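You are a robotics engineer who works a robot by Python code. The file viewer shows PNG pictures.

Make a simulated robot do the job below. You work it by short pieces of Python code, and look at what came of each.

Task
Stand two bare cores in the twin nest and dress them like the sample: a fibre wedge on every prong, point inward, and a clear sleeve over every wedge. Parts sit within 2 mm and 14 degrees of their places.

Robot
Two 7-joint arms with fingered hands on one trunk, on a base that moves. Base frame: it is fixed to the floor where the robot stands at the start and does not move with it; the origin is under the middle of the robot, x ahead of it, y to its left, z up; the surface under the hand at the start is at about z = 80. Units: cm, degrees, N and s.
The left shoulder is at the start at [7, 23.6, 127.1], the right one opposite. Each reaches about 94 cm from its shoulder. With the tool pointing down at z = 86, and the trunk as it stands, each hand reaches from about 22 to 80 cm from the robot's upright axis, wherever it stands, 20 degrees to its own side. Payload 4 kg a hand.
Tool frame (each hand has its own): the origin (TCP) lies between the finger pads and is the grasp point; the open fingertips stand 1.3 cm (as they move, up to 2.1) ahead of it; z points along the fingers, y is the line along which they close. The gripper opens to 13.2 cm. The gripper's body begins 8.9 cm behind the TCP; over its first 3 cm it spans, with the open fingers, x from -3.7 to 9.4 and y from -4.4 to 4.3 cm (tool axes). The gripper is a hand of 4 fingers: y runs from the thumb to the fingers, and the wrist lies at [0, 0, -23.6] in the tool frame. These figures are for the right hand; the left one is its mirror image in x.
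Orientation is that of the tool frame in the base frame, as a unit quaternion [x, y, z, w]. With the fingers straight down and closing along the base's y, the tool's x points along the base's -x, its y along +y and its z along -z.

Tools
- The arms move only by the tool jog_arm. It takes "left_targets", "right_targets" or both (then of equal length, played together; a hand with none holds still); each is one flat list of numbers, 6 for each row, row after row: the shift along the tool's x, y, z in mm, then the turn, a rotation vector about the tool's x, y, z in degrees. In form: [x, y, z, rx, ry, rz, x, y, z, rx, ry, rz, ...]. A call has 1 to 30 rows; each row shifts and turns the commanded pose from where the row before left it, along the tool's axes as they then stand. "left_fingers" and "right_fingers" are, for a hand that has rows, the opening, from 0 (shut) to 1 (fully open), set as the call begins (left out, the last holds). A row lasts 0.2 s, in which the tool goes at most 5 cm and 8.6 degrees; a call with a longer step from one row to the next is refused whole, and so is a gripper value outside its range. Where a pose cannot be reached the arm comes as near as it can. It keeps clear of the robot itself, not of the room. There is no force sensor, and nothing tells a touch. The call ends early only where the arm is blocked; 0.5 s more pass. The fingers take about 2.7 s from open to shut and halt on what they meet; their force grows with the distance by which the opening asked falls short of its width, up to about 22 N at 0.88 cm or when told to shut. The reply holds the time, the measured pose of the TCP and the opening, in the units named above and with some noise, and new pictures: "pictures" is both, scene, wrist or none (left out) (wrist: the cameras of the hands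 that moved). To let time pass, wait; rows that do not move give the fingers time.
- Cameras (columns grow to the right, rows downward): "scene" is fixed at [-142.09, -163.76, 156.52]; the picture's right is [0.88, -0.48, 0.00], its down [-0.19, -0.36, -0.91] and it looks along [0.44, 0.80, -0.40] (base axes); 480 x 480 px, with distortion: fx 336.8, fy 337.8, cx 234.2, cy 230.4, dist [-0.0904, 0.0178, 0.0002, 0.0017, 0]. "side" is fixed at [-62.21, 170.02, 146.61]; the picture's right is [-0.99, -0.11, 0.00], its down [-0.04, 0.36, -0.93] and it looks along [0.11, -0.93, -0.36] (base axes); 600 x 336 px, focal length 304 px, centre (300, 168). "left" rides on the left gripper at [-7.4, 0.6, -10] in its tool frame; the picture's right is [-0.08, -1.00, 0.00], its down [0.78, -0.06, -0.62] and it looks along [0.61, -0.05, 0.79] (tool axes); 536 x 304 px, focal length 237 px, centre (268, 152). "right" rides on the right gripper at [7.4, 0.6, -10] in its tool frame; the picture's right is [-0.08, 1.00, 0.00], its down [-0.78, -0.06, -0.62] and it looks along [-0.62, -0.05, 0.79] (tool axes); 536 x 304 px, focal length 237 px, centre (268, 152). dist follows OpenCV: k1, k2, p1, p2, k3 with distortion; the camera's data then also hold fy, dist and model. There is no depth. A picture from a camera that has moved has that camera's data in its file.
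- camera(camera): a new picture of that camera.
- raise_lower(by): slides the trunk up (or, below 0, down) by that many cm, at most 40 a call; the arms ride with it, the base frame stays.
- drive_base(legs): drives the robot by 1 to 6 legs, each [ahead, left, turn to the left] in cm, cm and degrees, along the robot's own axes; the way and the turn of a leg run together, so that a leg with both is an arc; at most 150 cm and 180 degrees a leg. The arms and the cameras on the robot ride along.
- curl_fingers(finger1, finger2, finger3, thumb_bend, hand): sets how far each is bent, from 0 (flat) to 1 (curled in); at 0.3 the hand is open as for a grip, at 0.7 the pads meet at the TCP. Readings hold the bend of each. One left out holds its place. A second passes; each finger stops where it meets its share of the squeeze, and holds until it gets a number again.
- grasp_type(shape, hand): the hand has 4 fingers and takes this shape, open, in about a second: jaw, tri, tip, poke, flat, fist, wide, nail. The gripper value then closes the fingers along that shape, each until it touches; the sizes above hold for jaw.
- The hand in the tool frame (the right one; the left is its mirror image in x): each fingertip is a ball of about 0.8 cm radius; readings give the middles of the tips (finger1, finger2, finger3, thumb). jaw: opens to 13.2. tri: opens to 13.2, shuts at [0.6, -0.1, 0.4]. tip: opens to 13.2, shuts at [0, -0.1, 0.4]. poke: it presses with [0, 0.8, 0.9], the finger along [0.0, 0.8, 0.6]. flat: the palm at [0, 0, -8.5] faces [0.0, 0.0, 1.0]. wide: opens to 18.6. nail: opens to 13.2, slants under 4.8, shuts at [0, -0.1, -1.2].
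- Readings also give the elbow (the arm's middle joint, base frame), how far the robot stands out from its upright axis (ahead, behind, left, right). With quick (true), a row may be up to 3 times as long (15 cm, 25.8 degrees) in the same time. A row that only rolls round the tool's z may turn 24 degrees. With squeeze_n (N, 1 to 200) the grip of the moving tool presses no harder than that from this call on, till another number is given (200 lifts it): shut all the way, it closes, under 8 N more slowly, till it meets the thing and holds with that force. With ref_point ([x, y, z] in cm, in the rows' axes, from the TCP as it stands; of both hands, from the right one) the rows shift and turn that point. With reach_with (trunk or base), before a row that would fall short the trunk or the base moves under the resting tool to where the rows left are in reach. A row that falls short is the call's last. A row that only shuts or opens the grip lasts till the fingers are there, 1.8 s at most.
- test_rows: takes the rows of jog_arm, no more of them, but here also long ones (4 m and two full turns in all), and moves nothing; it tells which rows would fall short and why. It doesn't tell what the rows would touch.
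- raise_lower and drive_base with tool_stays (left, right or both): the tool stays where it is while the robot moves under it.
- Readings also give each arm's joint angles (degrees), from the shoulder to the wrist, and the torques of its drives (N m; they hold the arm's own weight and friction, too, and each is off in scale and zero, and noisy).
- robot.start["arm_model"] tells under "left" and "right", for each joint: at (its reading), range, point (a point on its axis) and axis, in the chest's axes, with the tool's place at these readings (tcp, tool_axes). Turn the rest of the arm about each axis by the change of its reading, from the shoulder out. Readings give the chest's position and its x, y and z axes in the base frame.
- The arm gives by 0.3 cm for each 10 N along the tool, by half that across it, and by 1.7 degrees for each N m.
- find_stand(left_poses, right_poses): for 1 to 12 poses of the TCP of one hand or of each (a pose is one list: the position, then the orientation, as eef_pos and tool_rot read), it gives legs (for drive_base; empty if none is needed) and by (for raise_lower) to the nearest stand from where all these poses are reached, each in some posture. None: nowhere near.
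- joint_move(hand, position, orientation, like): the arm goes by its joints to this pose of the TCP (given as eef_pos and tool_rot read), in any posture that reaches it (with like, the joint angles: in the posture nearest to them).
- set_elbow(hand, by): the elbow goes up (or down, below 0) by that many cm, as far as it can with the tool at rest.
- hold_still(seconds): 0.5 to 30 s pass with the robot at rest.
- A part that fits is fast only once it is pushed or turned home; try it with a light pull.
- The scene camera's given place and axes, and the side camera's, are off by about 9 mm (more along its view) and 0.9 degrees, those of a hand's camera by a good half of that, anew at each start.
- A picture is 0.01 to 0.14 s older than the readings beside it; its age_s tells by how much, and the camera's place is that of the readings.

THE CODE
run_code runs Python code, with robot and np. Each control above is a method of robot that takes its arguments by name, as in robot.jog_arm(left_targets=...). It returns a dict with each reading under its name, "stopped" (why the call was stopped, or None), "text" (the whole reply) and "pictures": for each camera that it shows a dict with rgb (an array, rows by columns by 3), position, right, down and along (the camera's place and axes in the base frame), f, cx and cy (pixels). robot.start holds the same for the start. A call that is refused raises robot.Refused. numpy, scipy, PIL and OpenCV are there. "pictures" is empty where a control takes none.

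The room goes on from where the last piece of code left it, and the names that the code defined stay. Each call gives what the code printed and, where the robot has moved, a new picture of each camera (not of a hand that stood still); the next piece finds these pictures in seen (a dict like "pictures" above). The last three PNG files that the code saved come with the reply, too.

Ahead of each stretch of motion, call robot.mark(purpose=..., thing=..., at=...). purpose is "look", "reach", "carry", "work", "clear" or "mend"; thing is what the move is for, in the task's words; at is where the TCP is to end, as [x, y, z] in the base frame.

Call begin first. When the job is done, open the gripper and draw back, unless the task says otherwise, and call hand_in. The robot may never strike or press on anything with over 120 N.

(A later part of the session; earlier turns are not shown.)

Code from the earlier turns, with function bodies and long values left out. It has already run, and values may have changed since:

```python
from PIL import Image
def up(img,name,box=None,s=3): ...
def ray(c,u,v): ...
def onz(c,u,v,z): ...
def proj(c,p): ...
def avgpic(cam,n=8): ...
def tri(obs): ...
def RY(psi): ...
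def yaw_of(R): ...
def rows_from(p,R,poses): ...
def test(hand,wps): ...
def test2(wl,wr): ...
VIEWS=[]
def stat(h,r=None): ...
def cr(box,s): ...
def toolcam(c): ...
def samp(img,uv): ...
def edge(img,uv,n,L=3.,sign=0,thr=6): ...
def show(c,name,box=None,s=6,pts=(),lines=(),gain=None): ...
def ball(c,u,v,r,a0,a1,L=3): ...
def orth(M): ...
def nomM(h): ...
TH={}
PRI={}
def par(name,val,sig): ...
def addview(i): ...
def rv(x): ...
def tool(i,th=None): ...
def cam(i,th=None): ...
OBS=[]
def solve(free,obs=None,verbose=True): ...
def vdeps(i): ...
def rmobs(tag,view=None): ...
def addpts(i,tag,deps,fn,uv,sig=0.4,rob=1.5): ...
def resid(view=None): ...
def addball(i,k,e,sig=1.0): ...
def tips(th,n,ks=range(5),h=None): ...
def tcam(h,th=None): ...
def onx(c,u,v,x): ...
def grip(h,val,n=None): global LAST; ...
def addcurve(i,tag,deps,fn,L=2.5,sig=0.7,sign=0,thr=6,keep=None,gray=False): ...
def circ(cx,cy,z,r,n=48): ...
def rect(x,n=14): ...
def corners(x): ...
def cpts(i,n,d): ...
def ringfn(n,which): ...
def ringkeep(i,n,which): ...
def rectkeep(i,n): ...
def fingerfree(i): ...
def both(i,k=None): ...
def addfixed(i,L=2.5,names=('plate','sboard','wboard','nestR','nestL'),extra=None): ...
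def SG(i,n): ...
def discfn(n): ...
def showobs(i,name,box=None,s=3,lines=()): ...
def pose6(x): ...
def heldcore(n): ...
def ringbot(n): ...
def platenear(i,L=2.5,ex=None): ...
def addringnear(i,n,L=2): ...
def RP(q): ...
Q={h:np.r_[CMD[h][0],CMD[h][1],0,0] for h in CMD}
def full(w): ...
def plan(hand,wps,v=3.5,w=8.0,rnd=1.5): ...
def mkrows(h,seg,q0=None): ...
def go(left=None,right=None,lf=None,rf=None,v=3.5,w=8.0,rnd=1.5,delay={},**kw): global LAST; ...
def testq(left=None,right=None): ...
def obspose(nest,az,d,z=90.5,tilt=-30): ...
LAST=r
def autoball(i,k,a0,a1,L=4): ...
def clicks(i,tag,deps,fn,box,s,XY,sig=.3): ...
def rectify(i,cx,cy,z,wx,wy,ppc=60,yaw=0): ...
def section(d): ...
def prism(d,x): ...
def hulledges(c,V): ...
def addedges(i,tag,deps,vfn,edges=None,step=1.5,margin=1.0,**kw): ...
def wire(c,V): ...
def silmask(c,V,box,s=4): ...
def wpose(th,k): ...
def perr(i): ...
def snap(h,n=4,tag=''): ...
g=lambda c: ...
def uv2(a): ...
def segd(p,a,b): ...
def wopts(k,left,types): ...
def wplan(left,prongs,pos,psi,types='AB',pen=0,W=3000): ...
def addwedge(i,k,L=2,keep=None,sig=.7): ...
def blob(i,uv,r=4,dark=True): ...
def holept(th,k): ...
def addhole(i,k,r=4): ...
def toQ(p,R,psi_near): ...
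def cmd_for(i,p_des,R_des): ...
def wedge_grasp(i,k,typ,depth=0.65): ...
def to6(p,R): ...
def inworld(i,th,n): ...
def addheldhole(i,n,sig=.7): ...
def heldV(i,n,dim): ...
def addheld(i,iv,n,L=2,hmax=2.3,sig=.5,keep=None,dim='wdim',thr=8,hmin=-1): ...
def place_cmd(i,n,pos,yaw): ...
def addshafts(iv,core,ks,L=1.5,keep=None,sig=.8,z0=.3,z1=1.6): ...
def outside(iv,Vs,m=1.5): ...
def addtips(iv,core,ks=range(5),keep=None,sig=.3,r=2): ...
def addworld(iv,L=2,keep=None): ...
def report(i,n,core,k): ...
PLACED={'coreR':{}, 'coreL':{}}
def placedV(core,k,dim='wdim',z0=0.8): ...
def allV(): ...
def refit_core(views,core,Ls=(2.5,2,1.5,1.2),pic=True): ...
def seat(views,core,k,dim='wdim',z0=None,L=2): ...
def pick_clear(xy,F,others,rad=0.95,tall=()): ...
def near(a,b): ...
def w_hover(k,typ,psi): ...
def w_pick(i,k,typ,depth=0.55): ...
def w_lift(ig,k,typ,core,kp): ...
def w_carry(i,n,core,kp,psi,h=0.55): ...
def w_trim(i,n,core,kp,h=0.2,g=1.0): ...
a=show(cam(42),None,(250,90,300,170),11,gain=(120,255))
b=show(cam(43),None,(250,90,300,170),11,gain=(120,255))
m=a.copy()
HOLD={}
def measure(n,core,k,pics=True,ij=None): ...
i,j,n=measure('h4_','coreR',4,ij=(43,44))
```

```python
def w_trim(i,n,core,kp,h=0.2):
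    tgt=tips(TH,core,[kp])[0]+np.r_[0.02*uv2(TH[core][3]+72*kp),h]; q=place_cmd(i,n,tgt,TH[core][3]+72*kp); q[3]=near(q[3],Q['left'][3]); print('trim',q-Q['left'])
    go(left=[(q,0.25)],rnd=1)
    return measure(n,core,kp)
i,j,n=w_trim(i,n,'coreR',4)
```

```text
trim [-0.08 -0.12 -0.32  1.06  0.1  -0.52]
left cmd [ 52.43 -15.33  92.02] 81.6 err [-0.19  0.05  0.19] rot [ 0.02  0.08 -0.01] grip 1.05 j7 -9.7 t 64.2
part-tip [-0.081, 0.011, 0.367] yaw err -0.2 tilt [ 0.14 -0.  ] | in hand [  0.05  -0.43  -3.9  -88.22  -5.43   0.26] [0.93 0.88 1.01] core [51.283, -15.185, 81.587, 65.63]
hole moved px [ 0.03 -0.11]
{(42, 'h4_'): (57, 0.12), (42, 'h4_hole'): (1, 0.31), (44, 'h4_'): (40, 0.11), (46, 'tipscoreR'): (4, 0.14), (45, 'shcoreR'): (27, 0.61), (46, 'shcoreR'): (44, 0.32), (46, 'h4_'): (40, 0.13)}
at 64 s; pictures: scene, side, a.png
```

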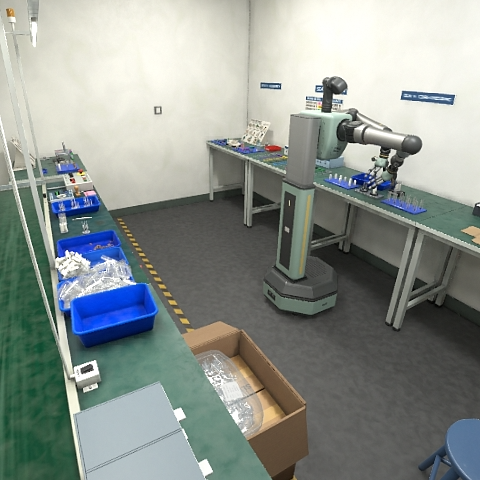

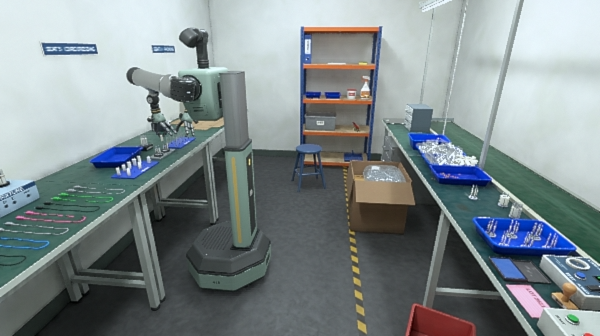

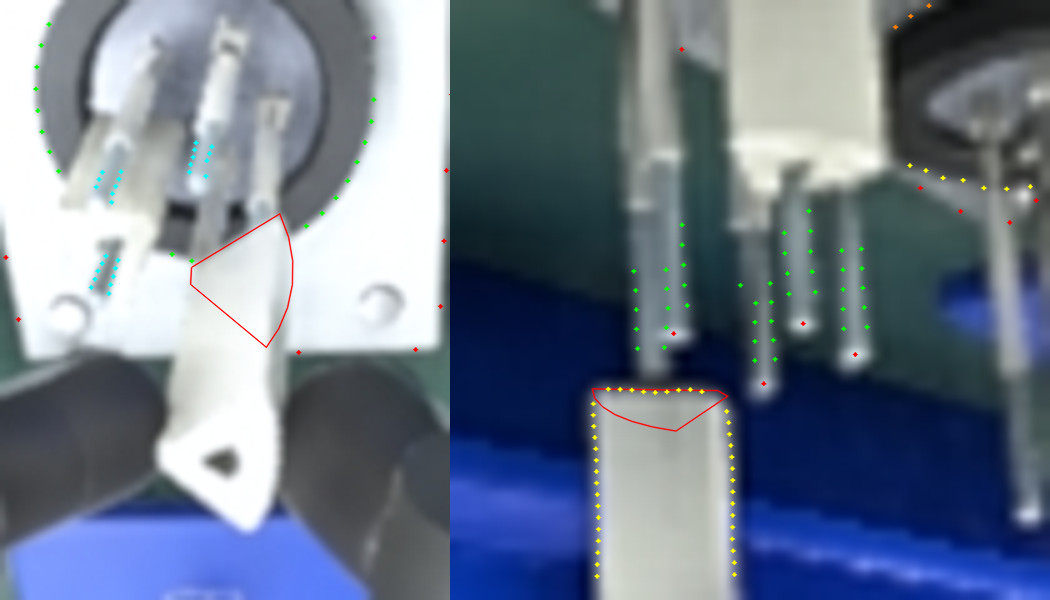

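```python
def offs(i,n,core,kp,rad=0.02):
    p,R=inworld(i,TH,n); return p-tips(TH,core,[kp])[0]-np.r_[rad*uv2(TH[core][3]+72*kp),0]
def w_align(i,j,n,core,kp,tol=0.05):
    for it in range(4):
        d=offs(i,n,core,kp); e=np.hypot(*d[:2])
        if e<tol and d[2]<0.45: return i,j,True
        h=max(0.1,min(d[2]-0.08,d[2]*0.45))
        if it==0 and d[2]>0.4: i,j,n=w_trim(i,n,core,kp,h)
        else:
            q=Q['left'].copy(); q[:2]-=d[:2]*0.9; q[2]+=h-d[2]; go(left=[(q,0.2)],rnd=1); i,j,n=measure(n,core,kp)
    d=offs(i,n,core,kp); return i,j,np.hypot(*d[:2])<tol*1.3
def w_insert(i,n,core,kp,typ):
    d=offs(i,n,core,kp); p,R=tool(i); tp=np.array(LAST['left_fingertips']); inner=3 if typ=='A' else 1
    low=(p+R@tp[inner])[2]-(0.95 if typ=='A' else 0.8); room=low-tips(TH,core)[0,2]-0.1
    dz=min(room,d[2]+2.55); print('depth',dz-d[2])
    q=Q['left'].copy(); q[:2]-=d[:2]*0.7; q[2]-=min(d[2],0.3); q2=q.copy(); q2[2]=Q['left'][2]-dz
    go(left=[(q,0.2),(q2,0.4)],rnd=1)
    i=snap('left'); j=snap('right')
    h0=[o for o in OBS if o['view']==HOLD['view'] and o['tag']==n+'hole'][0]['e'][0]; h1=blob(i,h0,6); print('hole moved px',h1-h0)
    m=proj(cam(j),tips(TH,core).mean(0))[0].astype(int); V=heldV(i,n,'wdim')(TH)
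    a=show(cam(i),None,(230,55,320,175),5,lines=[wire(cam(i),V)[:2]]); b=show(cam(j),None,(m[0]-30,m[1]-35,m[0]+30,m[1]+25),10,lines=[wire(cam(j),V)[:2]])
    Image.fromarray(np.hstack([a,b])).save('b.png')
    return i,j,np.linalg.norm(h1-h0)
i,j,ok=w_align(i,j,n,'coreR',4)
if ok: i,j,mv=w_insert(i,n,'coreR',4,'B')
```

```text
left cmd [ 52.52 -15.34  91.82] 81.6 err [-0.27 -0.03  0.18] rot [-0.07  0.01 -0.17] grip 1.05 j7 -9.9 t 65.2
part-tip [0.011, -0.02, 0.155] yaw err -0.1 tilt [ 0.12 -0.  ] | in hand [  0.05  -0.43  -3.9  -88.22  -5.43   0.24] [0.93 0.87 1.01] core [51.281, -15.185, 81.588, 65.489]
hole moved px [ 0.02 -0.12]
{(42, 'h4_'): (57, 0.13), (42, 'h4_hole'): (1, 0.33), (44, 'h4_'): (40, 0.11), (46, 'h4_'): (40, 0.12), (48, 'tipscoreR'): (4, 0.16), (47, 'shcoreR'): (28, 0.69), (48, 'shcoreR'): (44, 0.32), (48, 'h4_'): (39, 0.11)}
depth 2.55
left cmd [ 52.53 -15.33  89.11] 81.6 err [ 0.06 -0.05  0.11] rot [-0.07  0.01 -0.17] grip 1.05 j7 -10.7 t 67.3
hole moved px [ 0.15 -0.06]
at 67 s; pictures: scene, left, side, a.png, b.png
```

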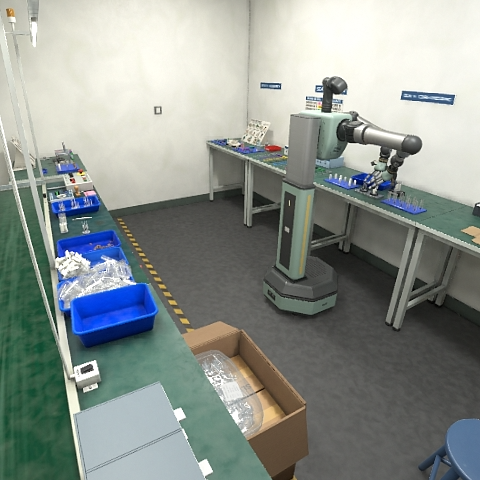

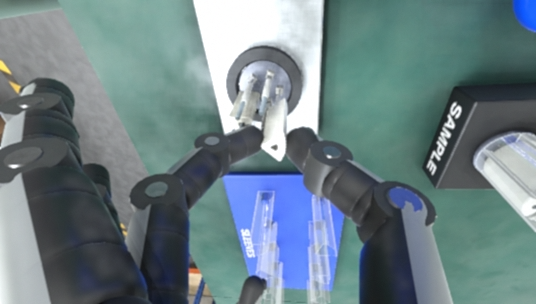

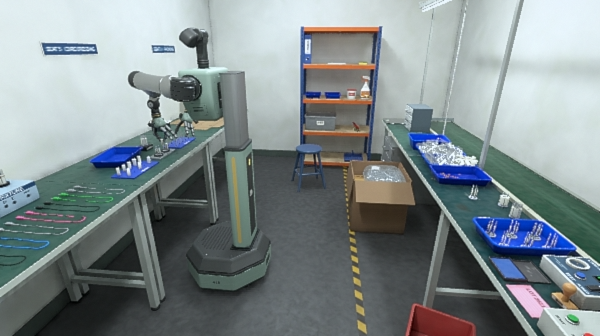

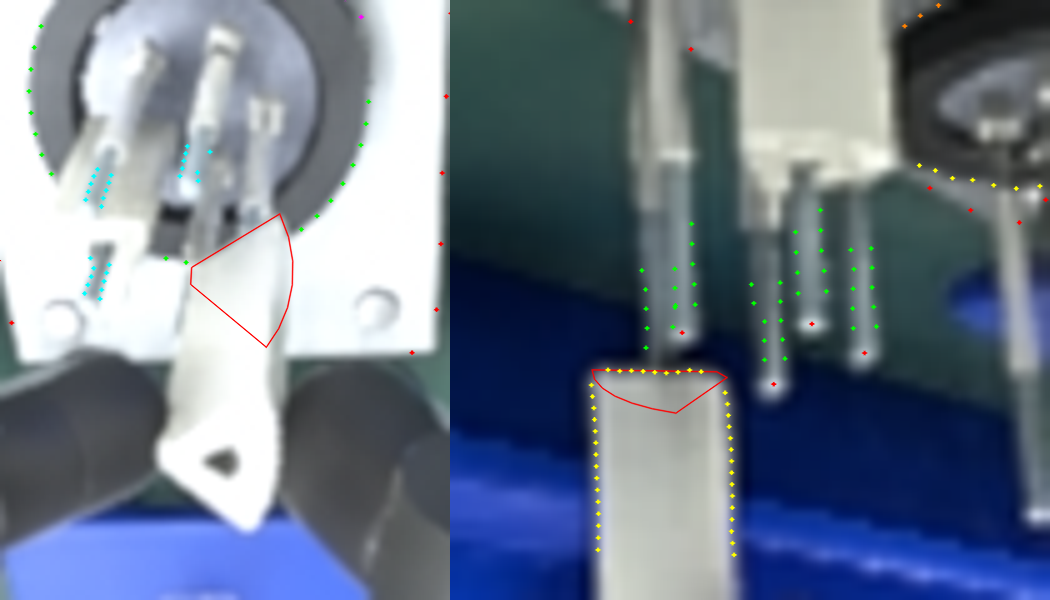

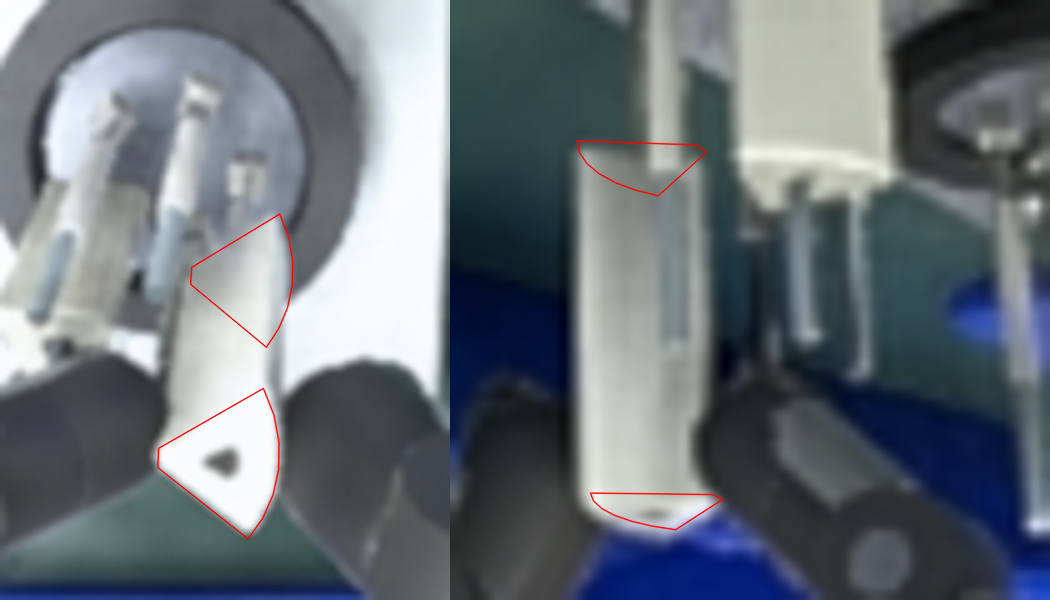

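```python
def w_release(core,kp):
    robot.mark(purpose='clear',thing='fibre wedge',at=[float(x) for x in Q['left'][:3]+[0,0,1.4]])
    q=Q['left'].copy(); q[2]+=0.25
    go(left=[(q,0.06)],lf=0.17,rnd=1)
    i=snap('left'); j=snap('right'); PLACED[core][kp]='w'
    refit_core((i,j),core); V=seat((i,j),core,kp)
    m=proj(cam(j),tips(TH,core).mean(0))[0].astype(int)
    a=show(cam(i),None,(230,45,320,165),6,lines=[wire(cam(i),V)[:2]]); b=show(cam(j),None,(m[0]-30,m[1]-60,m[0]+30,m[1]+20),9,lines=[wire(cam(j),V)[:2]],pts=[proj(cam(j),tips(TH,core))])
    Image.fromarray(np.hstack([a,b])).save('c.png')
    return i,j
i,j=w_release('coreR',4)
```

```text
left cmd [ 52.53 -15.33  89.36] 81.6 err [-0.04  0.06  0.19] rot [-0.07  0.01 -0.17] grip 2.11 j7 -10.6 t 69.8
coreR [51.274, -15.229, 81.586, 65.689] {(51, 'shcoreR'): (34, 0.52), (52, 'shcoreR'): (37, 0.27), (52, 'tipscoreR'): (5, 0.47)}
seat coreR 4 [ 0.09 -0.03  0.67  1.72 -0.25  0.53] [0.01 0.02 0.03 1.35 0.49 0.34]
at 70 s; pictures: scene, left, side, c.png
```

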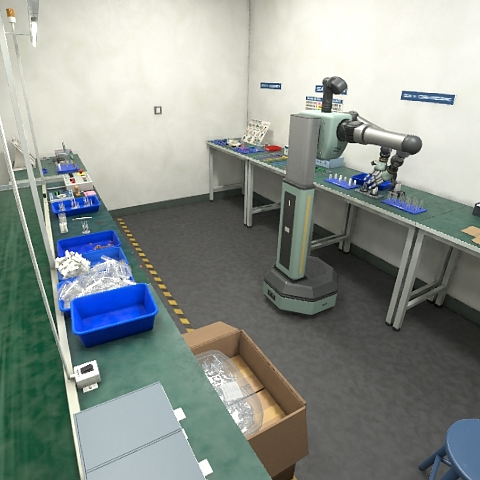

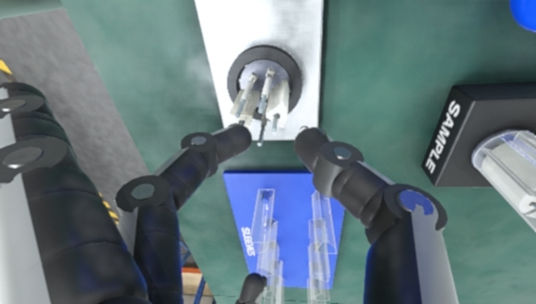

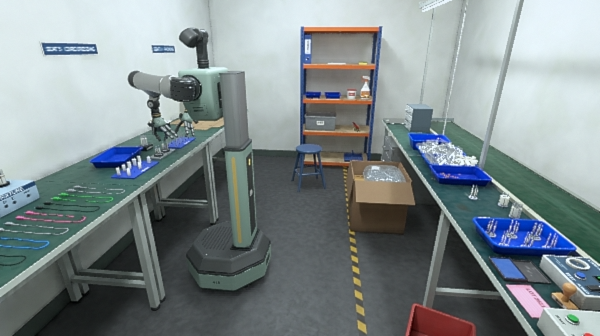

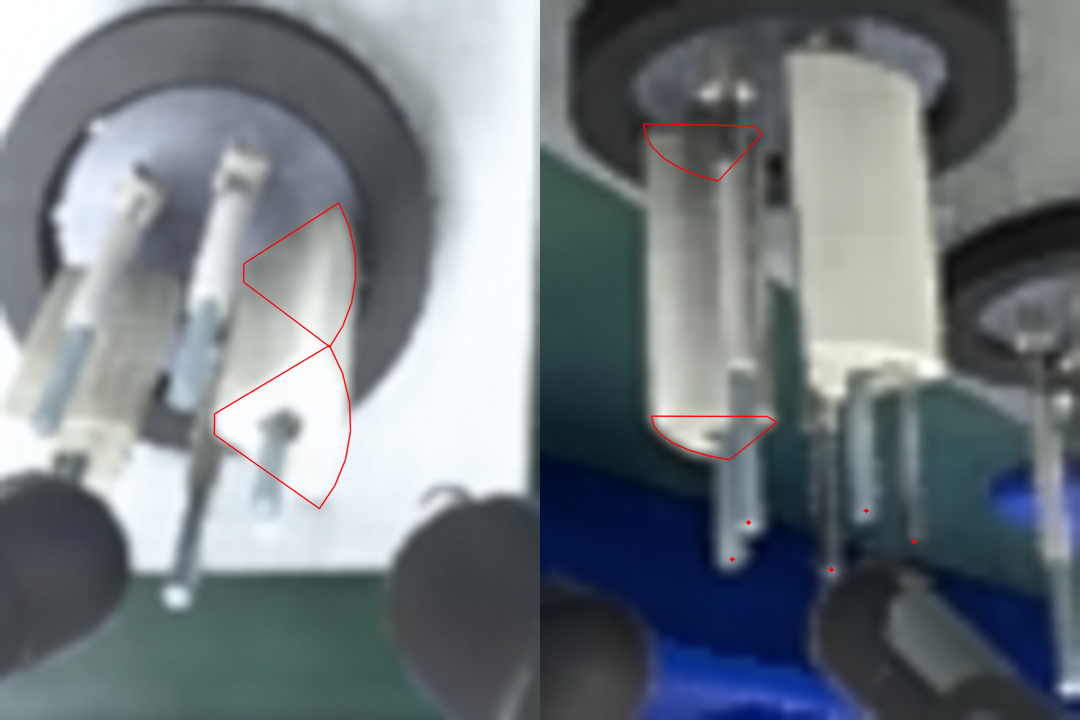

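```python
def rms(i,tag):
    o=[o for o in OBS if o['view']==i and o['tag']==tag]
    return (len(o[0]['e']),float(np.sqrt(np.mean(o[0]['fn'](TH,cam(i))**2)))) if o else (0,9)
ST={}
def w_fetch(k,typ,psi,core,kp,psi2):
    ih=w_hover(k,typ,psi); m,e=rms(ih,'w%d'%k); assert m>50 and e<0.4,(m,e)
    ig=w_pick(ih,k,typ); i,n=w_lift(ig,k,typ,core,kp); m,e=rms(i,n); assert m>35 and e<0.35,(m,e)
    HOLD['view']=i; ST.update(typ=typ,core=core,kp=kp,n=n,i=i)
    i,j,n=w_carry(i,n,core,kp,psi2); ST.update(i=i,j=j)
    return i,j,n
def w_finish():
    i,j,n,core,kp,typ=[ST[k] for k in('i','j','n','core','kp','typ')]
    i,j,ok=w_align(i,j,n,core,kp); ST.update(i=i,j=j); assert ok
    i,j,mv=w_insert(i,n,core,kp,typ); assert mv<0.9,mv
    return w_release(core,kp)
i,j,n=w_fetch(7,'A',18,'coreR',1,47)
```

```text
left cmd [55.53 17.05 86.9 ] 18.1 err [-0.08 -0.01  0.32] rot [0.04 0.17 0.33] grip 2.11 j7 -85.9 t 73.0
w 7 [ 55.38  16.95 107.71] [('wboard', 16, 0.37), ('w7', 76, 0.28), ('w8', 83, 0.57), ('w9', 102, 0.27), ('hole7', 1, 0.09)]
53 left cmd [-0.06  0.02  0.23] read [ 0.02  0.03 -0.09] campl [0.05 0.01 0.03] rot [-0.01  0.13  0.32]
left cmd [55.45 16.9  84.47] 17.4 err [-0.16 -0.01  0.25] rot [-0.05 -0.03  0.09] grip 2.11 j7 -87.6 t 74.2
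left cmd [55.45 16.9  84.47] 17.4 err [-0.17 -0.03  0.27] rot [-0.05 -0.03  0.09] grip 0.94 j7 -87.6 t 75.4
[-0.01, 1.26, 0.5] [0.0, -1.55, 0.37] None
left cmd [55.45 16.9  90.5 ] 17.4 err [-0.01 -0.1   0.28] rot [-0.05 -0.03  0.09] grip 0.93 j7 -86.3 t 77.0
expected [ 0.13 -0.23 -3.95 90.2  -3.89  0.17] in hand [ 0.01 -0.21 -3.94 88.76 -4.53  0.21] [0.92 0.9  1.01] [('h6_', 55, 0.12), ('h6_hole', 1, 0.07)]
left cmd [ 50.57 -14.46  92.21] 48.8 err [-0.04 -0.08  0.24] rot [ 0.07 -0.12 -0.26] grip 0.93 j7 -37.9 t 80.0
part-tip [0.1, 0.019, 0.608] yaw err 0.4 tilt [-0.08  0.04] | in hand [ 0.03 -0.21 -3.91 88.92 -4.54  0.4 ] [0.92 0.89 1.01] core [51.272, -15.22, 81.588, 65.177]
hole moved px [-0.15 -0.36]
{(55, 'h6_'): (55, 0.12), (55, 'h6_hole'): (1, 0.09), (57, 'tipscoreR'): (4, 0.17), (56, 'shcoreR'): (27, 0.48), (57, 'shcoreR'): (45, 0.3), (57, 'h6_'): (40, 0.16)}
at 80 s; pictures: scene, left, side, b.png, a.png
```

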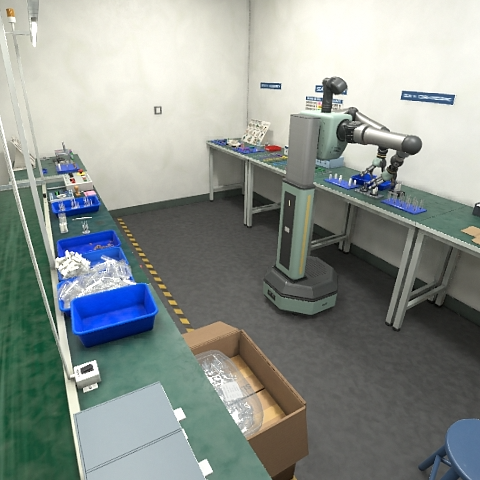

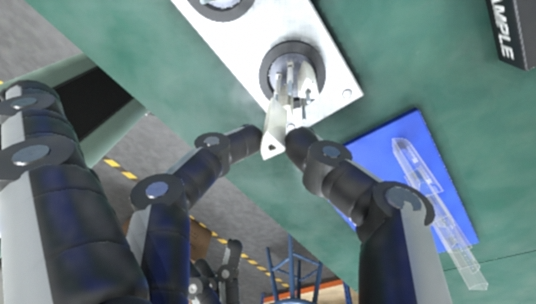

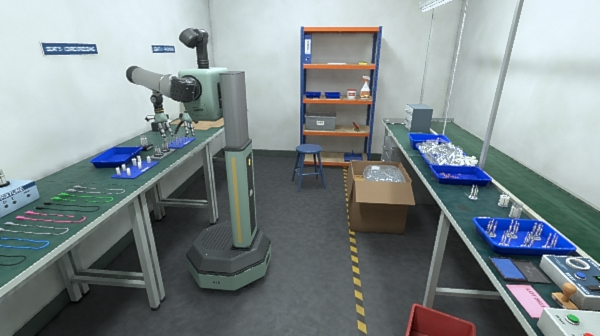

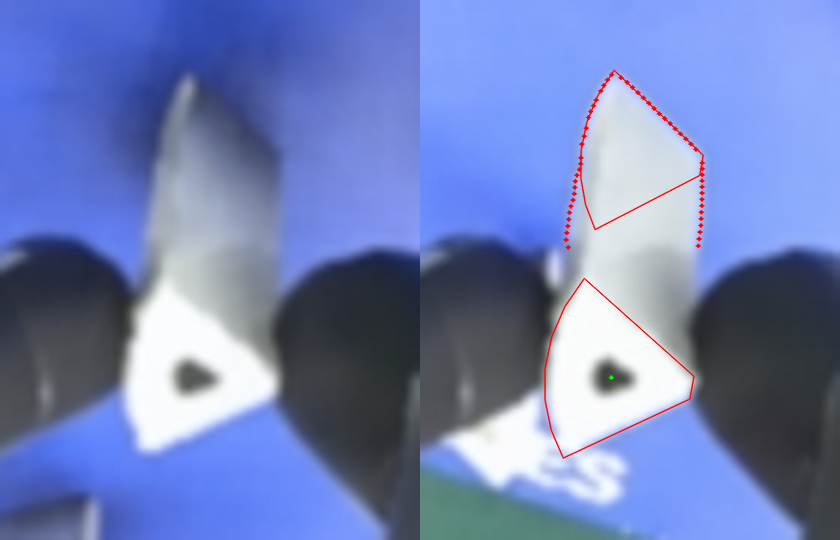

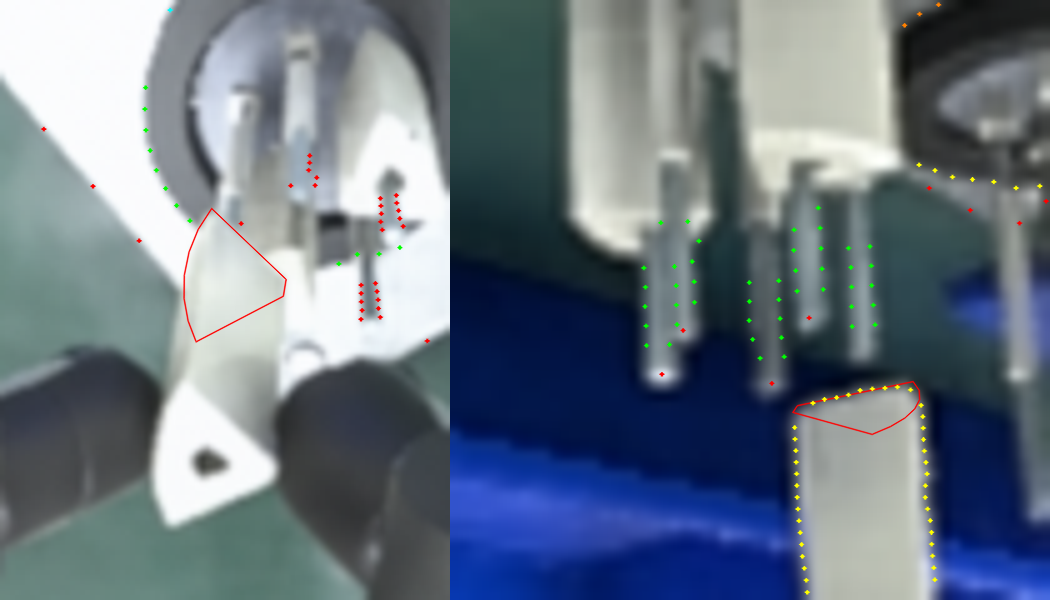

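```python
i,j=w_finish()
```

```text
trim [-0.12 -0.01 -0.33 -0.38 -0.03 -0.09]
left cmd [ 50.46 -14.47  91.88] 48.4 err [ 0.06 -0.04  0.12] rot [-0.02 -0.07  0.12] grip 0.93 j7 -37.8 t 80.8
part-tip [0.043, 0.04, 0.258] yaw err 0.8 tilt [-0.11 -0.1 ] | in hand [ 0.03 -0.21 -3.9  88.99 -4.58  0.42] [0.92 0.89 1.01] core [51.278, -15.221, 81.59, 64.84]
hole moved px [-0.14 -0.36]
{(55, 'h6_'): (55, 0.12), (55, 'h6_hole'): (1, 0.1), (57, 'h6_'): (40, 0.15), (59, 'tipscoreR'): (4, 0.08), (58, 'shcoreR'): (25, 0.46), (59, 'shcoreR'): (44, 0.27), (59, 'h6_'): (40, 0.1)}
left cmd [ 50.4  -14.49  91.74] 48.4 err [-0.1  -0.01  0.21] rot [-0.02 -0.07  0.12] grip 0.93 j7 -37.7 t 81.3
part-tip [-0.021, 0.031, 0.153] yaw err 0.7 tilt [-0.1   0.04] | in hand [ 0.03 -0.21 -3.9  88.94 -4.52  0.44] [0.92 0.9  1.01] core [51.28, -15.219, 81.59, 64.903]
hole moved px [-0.13 -0.36]
{(55, 'h6_'): (55, 0.12), (55, 'h6_hole'): (1, 0.07), (57, 'h6_'): (40, 0.16), (59, 'h6_'): (40, 0.1), (61, 'tipscoreR'): (4, 0.1), (60, 'shcoreR'): (28, 0.44), (61, 'shcoreR'): (41, 0.24), (61, 'h6_'): (40, 0.15)}
depth 2.35987110016263
left cmd [ 50.41 -14.5   89.22] 48.4 err [-0.1  -0.21  0.18] rot [ 0.09 -0.03  0.12] grip 0.93 j7 -38.2 t 83.2
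hole moved px [-0.06 -0.21]
left cmd [ 50.41 -14.5   89.47] 48.4 err [-0.1  -0.01  0.12] rot [ 0.09 -0.03  0.12] grip 2.03 j7 -38.0 t 85.9
coreR [51.237, -15.273, 81.588, 67.18] {(64, 'shcoreR'): (37, 0.45), (65, 'shcoreR'): (43, 0.38), (65, 'tipscoreR'): (5, 0.41)}
seat coreR 1 [  0.03   0.08   0.68 -10.31   0.44   0.48] [0.02 0.02 0.03 1.65 0.46 0.41]
at 86 s; pictures: scene, left, side, a.png, b.png, c.png
```

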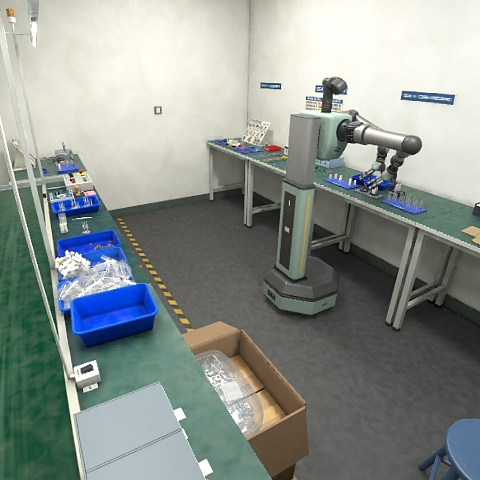

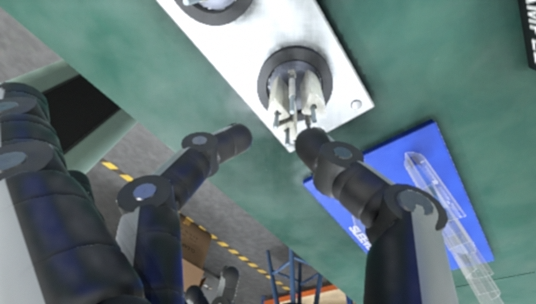

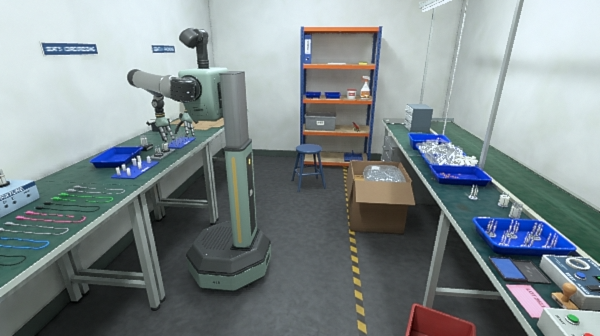

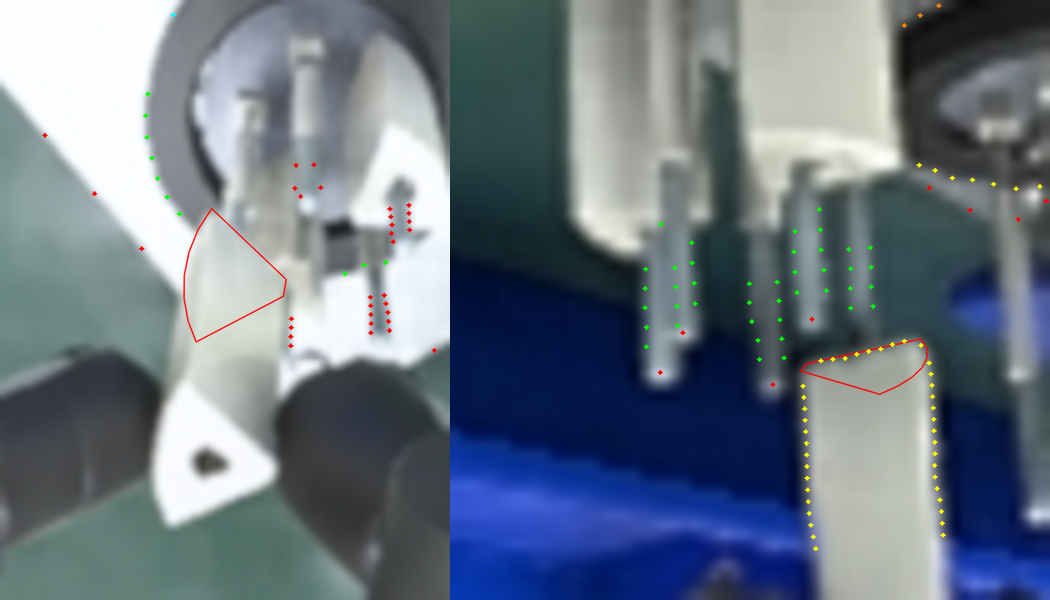

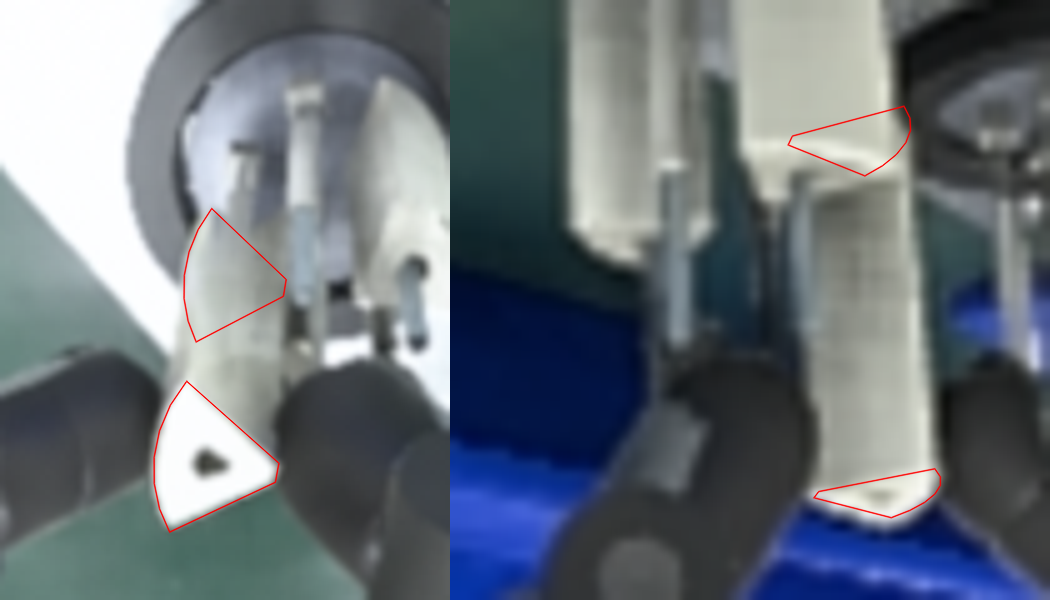

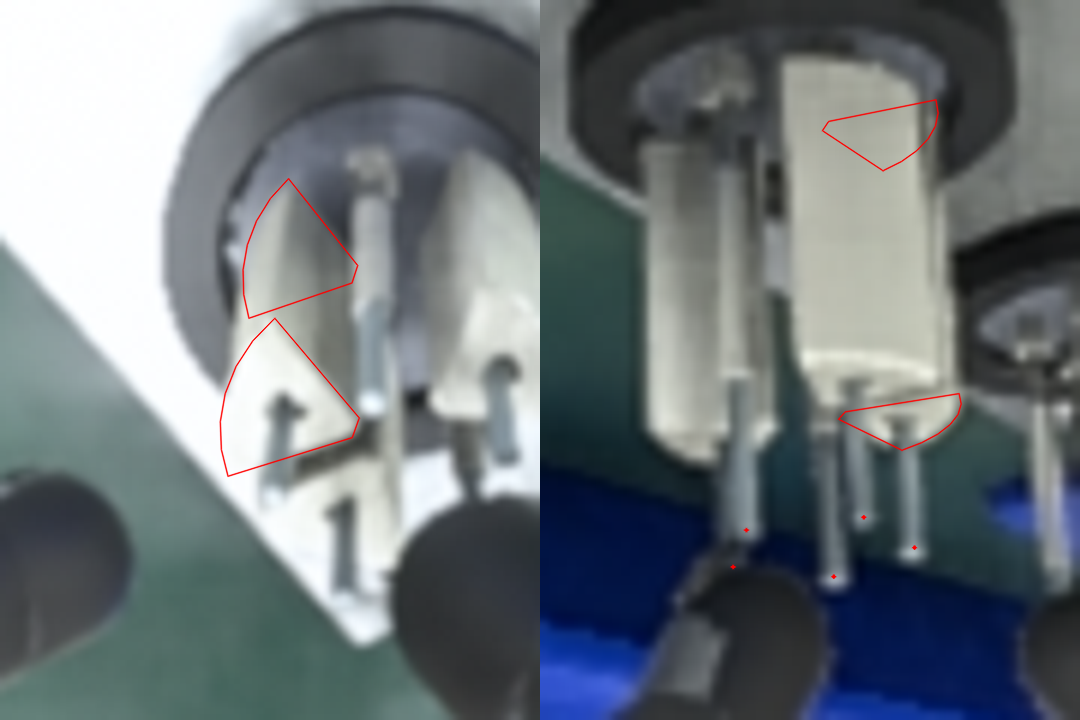

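```python
i,j,n=w_fetch(5,'A',-2,'coreR',0,-23)
```

```text
left cmd [55.77  7.04 86.9 ] -2.0 err [-0.12  0.06 -0.02] rot [0.24 0.06 0.04] grip 2.03 j7 -95.1 t 88.8
w 5 [55.59  6.94 91.07] [('wboard', 13, 0.51), ('w5', 78, 0.32), ('w6', 41, 0.79), ('w8', 17, 0.4), ('hole5', 1, 0.13)]
66 left cmd [-0.16  0.1   0.07] read [-0.04  0.04  0.09] campl [ 0.12 -0.09 -0.09] rot [0.2  0.15 0.01]
left cmd [55.75  6.81 84.63] 1.1 err [-0.17 -0.14  0.17] rot [0.21 0.34 0.21] grip 2.03 j7 -92.7 t 89.7
left cmd [55.75  6.81 84.63] 1.1 err [-0.15 -0.13  0.22] rot [0.1  0.33 0.21] grip 0.9 j7 -92.7 t 90.8
[-0.07, 1.21, 0.47] [0.01, -1.56, 0.42] None
left cmd [55.75  6.81 90.5 ] 1.1 err [-0.1  -0.09  0.25] rot [0.1  0.33 0.21] grip 0.99 j7 -91.7 t 92.4
expected [ 0.02 -0.06 -4.13 89.83 -3.9  -0.18] in hand [-0.1  -0.16 -4.11 89.73 -3.07 -0.66] [0.93 0.91 1.01] [('h7_', 54, 0.08), ('h7_hole', 1, 0.09)]
left cmd [ 51.9  -14.24  92.39] -22.7 err [0.03 0.01 0.18] rot [0.12 0.12 0.  ] grip 0.99 j7 -103.4 t 95.0
part-tip [0.191, 0.036, 0.605] yaw err -0.1 tilt [ 0.   -0.08] | in hand [-0.05 -0.15 -4.04 89.89 -3.08 -0.57] [0.92 0.91 1.  ] core [51.236, -15.245, 81.584, 67.25]
hole moved px [ 0.01 -0.18]
{(68, 'h7_'): (54, 0.08), (68, 'h7_hole'): (1, 0.11), (70, 'tipscoreR'): (5, 0.2), (69, 'shcoreR'): (34, 0.57), (70, 'shcoreR'): (39, 0.35), (70, 'h7_'): (41, 0.13)}
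at 95 s; pictures: scene, left, side, b.png, a.png
```

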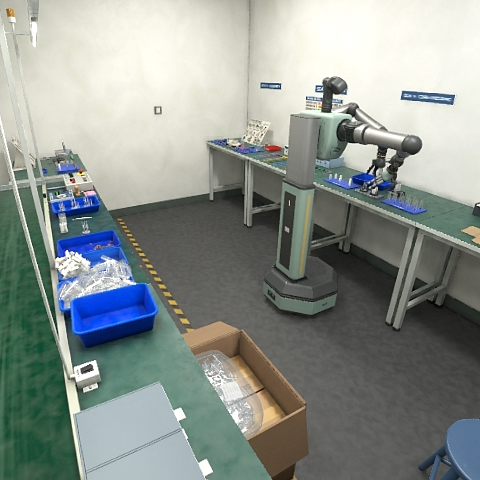

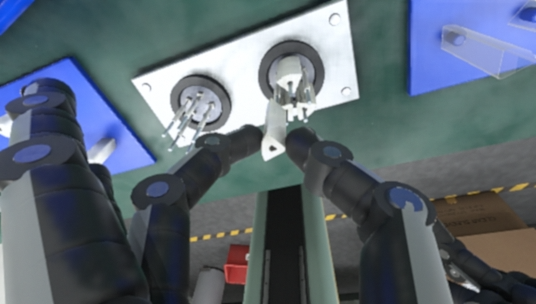

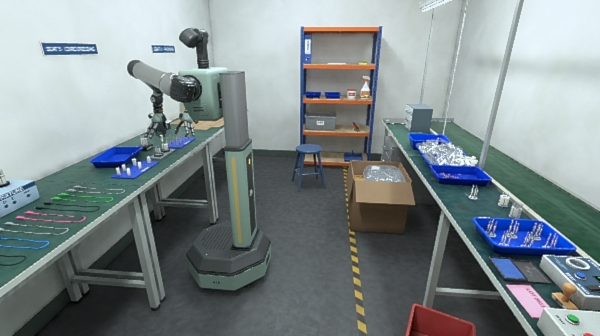

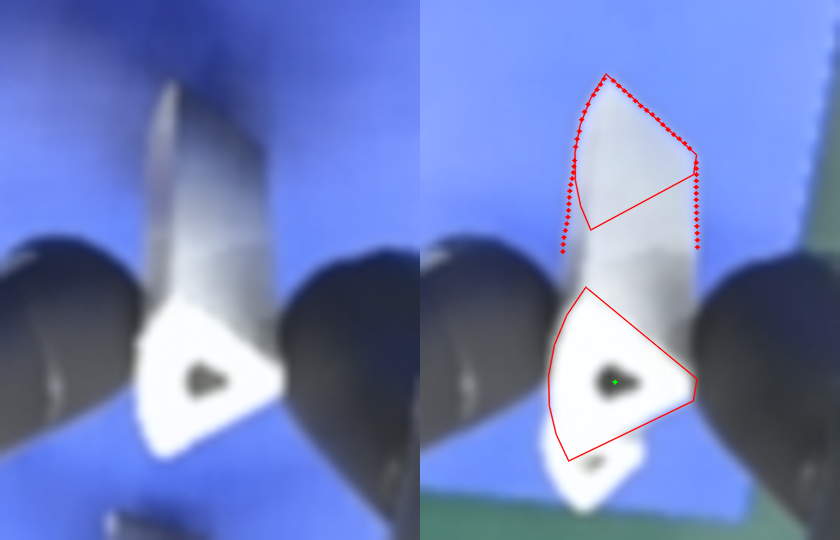

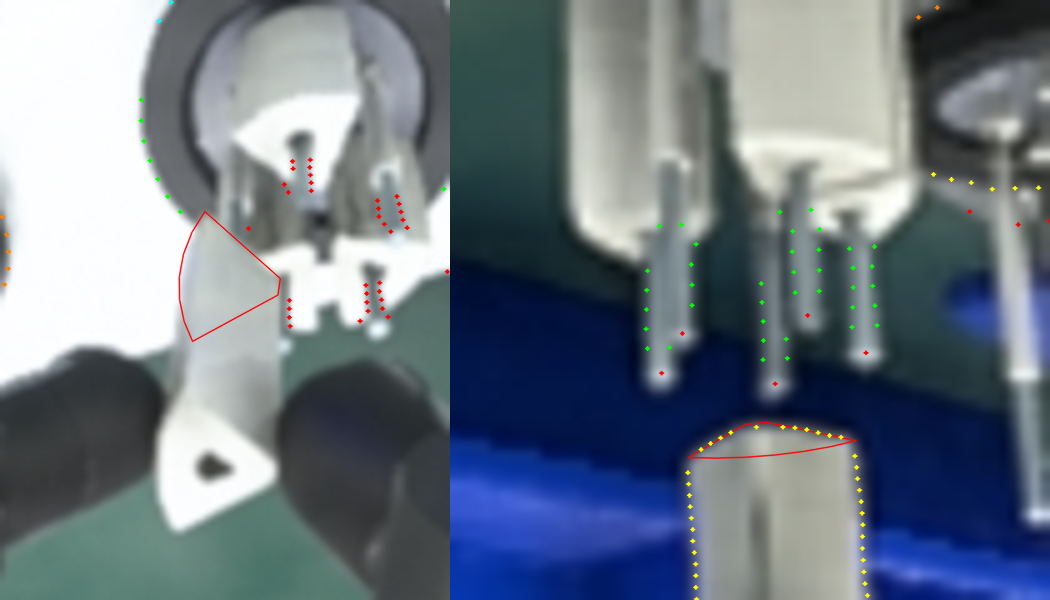

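```python
i,j=w_finish()
```

```text
trim [-0.18 -0.02 -0.33  0.05  0.03  0.07]
left cmd [ 51.72 -14.26  92.06] -22.7 err [-0.02 -0.12  0.3 ] rot [-0.01 -0.05  0.05] grip 0.99 j7 -103.1 t 95.8
part-tip [0.008, -0.074, 0.306] yaw err -0.1 tilt [-0.12 -0.21] | in hand [-0.05 -0.15 -4.03 90.   -3.1  -0.68] [0.92 0.91 1.  ] core [51.235, -15.245, 81.582, 67.51]
hole moved px [-0.02 -0.19]
{(68, 'h7_'): (54, 0.09), (68, 'h7_hole'): (1, 0.16), (70, 'h7_'): (41, 0.12), (72, 'tipscoreR'): (4, 0.32), (71, 'shcoreR'): (28, 0.5), (72, 'shcoreR'): (38, 0.3), (72, 'h7_'): (41, 0.13)}
left cmd [ 51.72 -14.17  91.89] -22.7 err [ 0.   -0.19  0.05] rot [-0.01 -0.05  0.05] grip 0.99 j7 -103.0 t 96.4
part-tip [-0.056, 0.004, 0.093] yaw err 0.1 tilt [-0.12 -0.09] | in hand [-0.05 -0.15 -4.03 90.17 -3.13 -0.64] [0.92 0.91 1.  ] core [51.233, -15.246, 81.58, 67.42]
hole moved px [-0.02 -0.18]
{(68, 'h7_'): (54, 0.09), (68, 'h7_hole'): (1, 0.16), (70, 'h7_'): (41, 0.12), (72, 'h7_'): (41, 0.13), (74, 'tipscoreR'): (4, 0.35), (73, 'shcoreR'): (30, 0.42), (74, 'shcoreR'): (38, 0.34), (74, 'h7_'): (40, 0.17)}
left cmd [ 51.78 -14.16  91.89] -22.7 err [-0.06 -0.21  0.06] rot [-0.1   0.08  0.06] grip 0.99 j7 -103.0 t 96.9
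part-tip [-0.046, -0.01, 0.107] yaw err -0.0 tilt [-0.14  0.1 ] | in hand [-0.05 -0.16 -4.03 90.32 -3.18 -0.51] [0.92 0.91 1.  ] core [51.236, -15.244, 81.577, 67.735]
hole moved px [-0.02 -0.17]
{(68, 'h7_'): (54, 0.09), (68, 'h7_hole'): (1, 0.16), (70, 'h7_'): (41, 0.12), (72, 'h7_'): (41, 0.13), (74, 'h7_'): (40, 0.16), (76, 'tipscoreR'): (4, 0.29), (75, 'shcoreR'): (29, 0.46), (76, 'shcoreR'): (41, 0.39), (76, 'h7_'): (40, 0.15)}
left cmd [ 51.82 -14.13  91.89] -22.7 err [-0.15  0.04  0.25] rot [-0.01 -0.05  0.05] grip 0.99 j7 -103.1 t 97.6
part-tip [-0.013, 0.082, 0.133] yaw err 0.2 tilt [-0.13  0.01] | in hand [-0.05 -0.16 -4.03 90.34 -3.19 -0.5 ] [0.92 0.91 1.  ] core [51.236, -15.24, 81.576, 67.481]
hole moved px [-0.02 -0.17]
{(68, 'h7_'): (54, 0.09), (68, 'h7_hole'): (1, 0.17), (70, 'h7_'): (41, 0.12), (72, 'h7_'): (41, 0.13), (74, 'h7_'): (40, 0.16), (76, 'h7_'): (40, 0.15), (78, 'tipscoreR'): (4, 0.32), (77, 'shcoreR'): (32, 0.49), (78, 'shcoreR'): (41, 0.37), (78, 'h7_'): (40, 0.13)}
Traceback (most recent call last):
  File "code65", line 2, in <module>
    i,j=w_finish()
        ~~~~~~~~^^
  File "code62", line 14, in w_finish
    i,j,ok=w_align(i,j,n,core,kp); ST.update(i=i,j=j); assert ok
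                                                              ^^
AssertionError
at 98 s; pictures: scene, left, side, a.png
```

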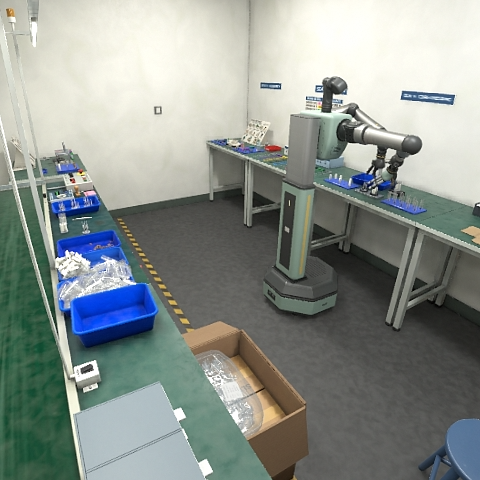

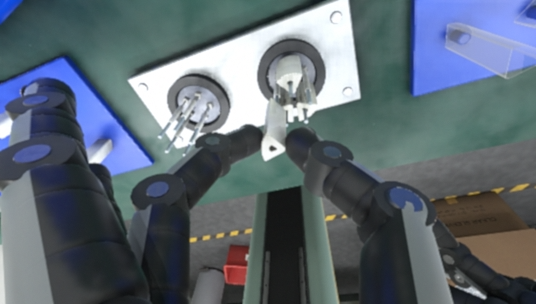

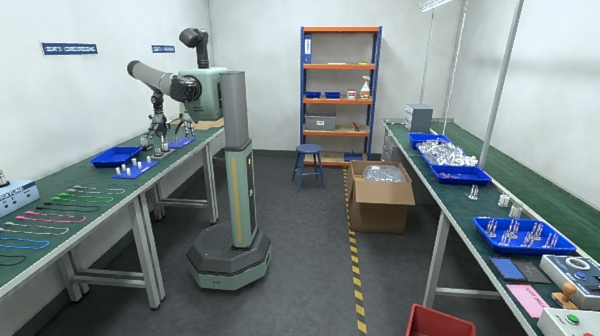

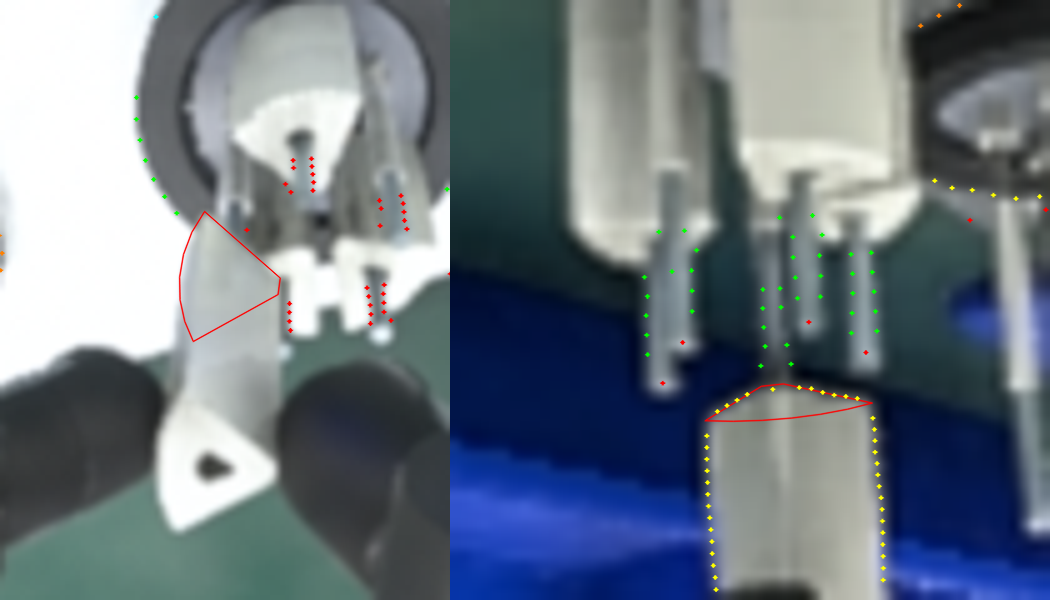

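```python
def rt(d,core,kp):
    a=TH[core][3]+72*kp; return np.array([d[:2]@uv2(a),d[:2]@uv2(a+90)])
def w_align(i,j,n,core,kp,tol=0.07):
    for it in range(3):
        d=offs(i,n,core,kp,0.025); e=np.hypot(*d[:2])
        if e<tol and d[2]<0.65: return i,j,True
        h=max(0.1,min(d[2]-0.1,d[2]*0.45))
        if it==0 and d[2]>0.4: i,j,n=w_trim(i,n,core,kp,h)
        else:
            q=Q['left'].copy(); q[:2]-=d[:2]*0.7; q[2]+=h-d[2]; go(left=[(q,0.2)],rnd=1); i,j,n=measure(n,core,kp)
    d=offs(i,n,core,kp,0.025); return i,j,np.hypot(*d[:2])<tol*1.2
i,j,n,core,kp,typ=[ST[k] for k in('i','j','n','core','kp','typ')]
i,j,mv=w_insert(i,n,core,kp,typ); assert mv<0.9
i,j=w_release(core,kp)
```

```text
depth 2.55
left cmd [ 51.84 -14.18  89.2 ] -22.7 err [-0.19  0.06  0.21] rot [-0.01 -0.05  0.05] grip 0.96 j7 -105.2 t 99.6
hole moved px [4.74 2.53]
Traceback (most recent call last):
  File "code66", line 14, in <module>
    i,j,mv=w_insert(i,n,core,kp,typ); assert mv<0.9
                                             ^^^^^^
AssertionError
at 100 s; pictures: scene, left, side, b.png
```

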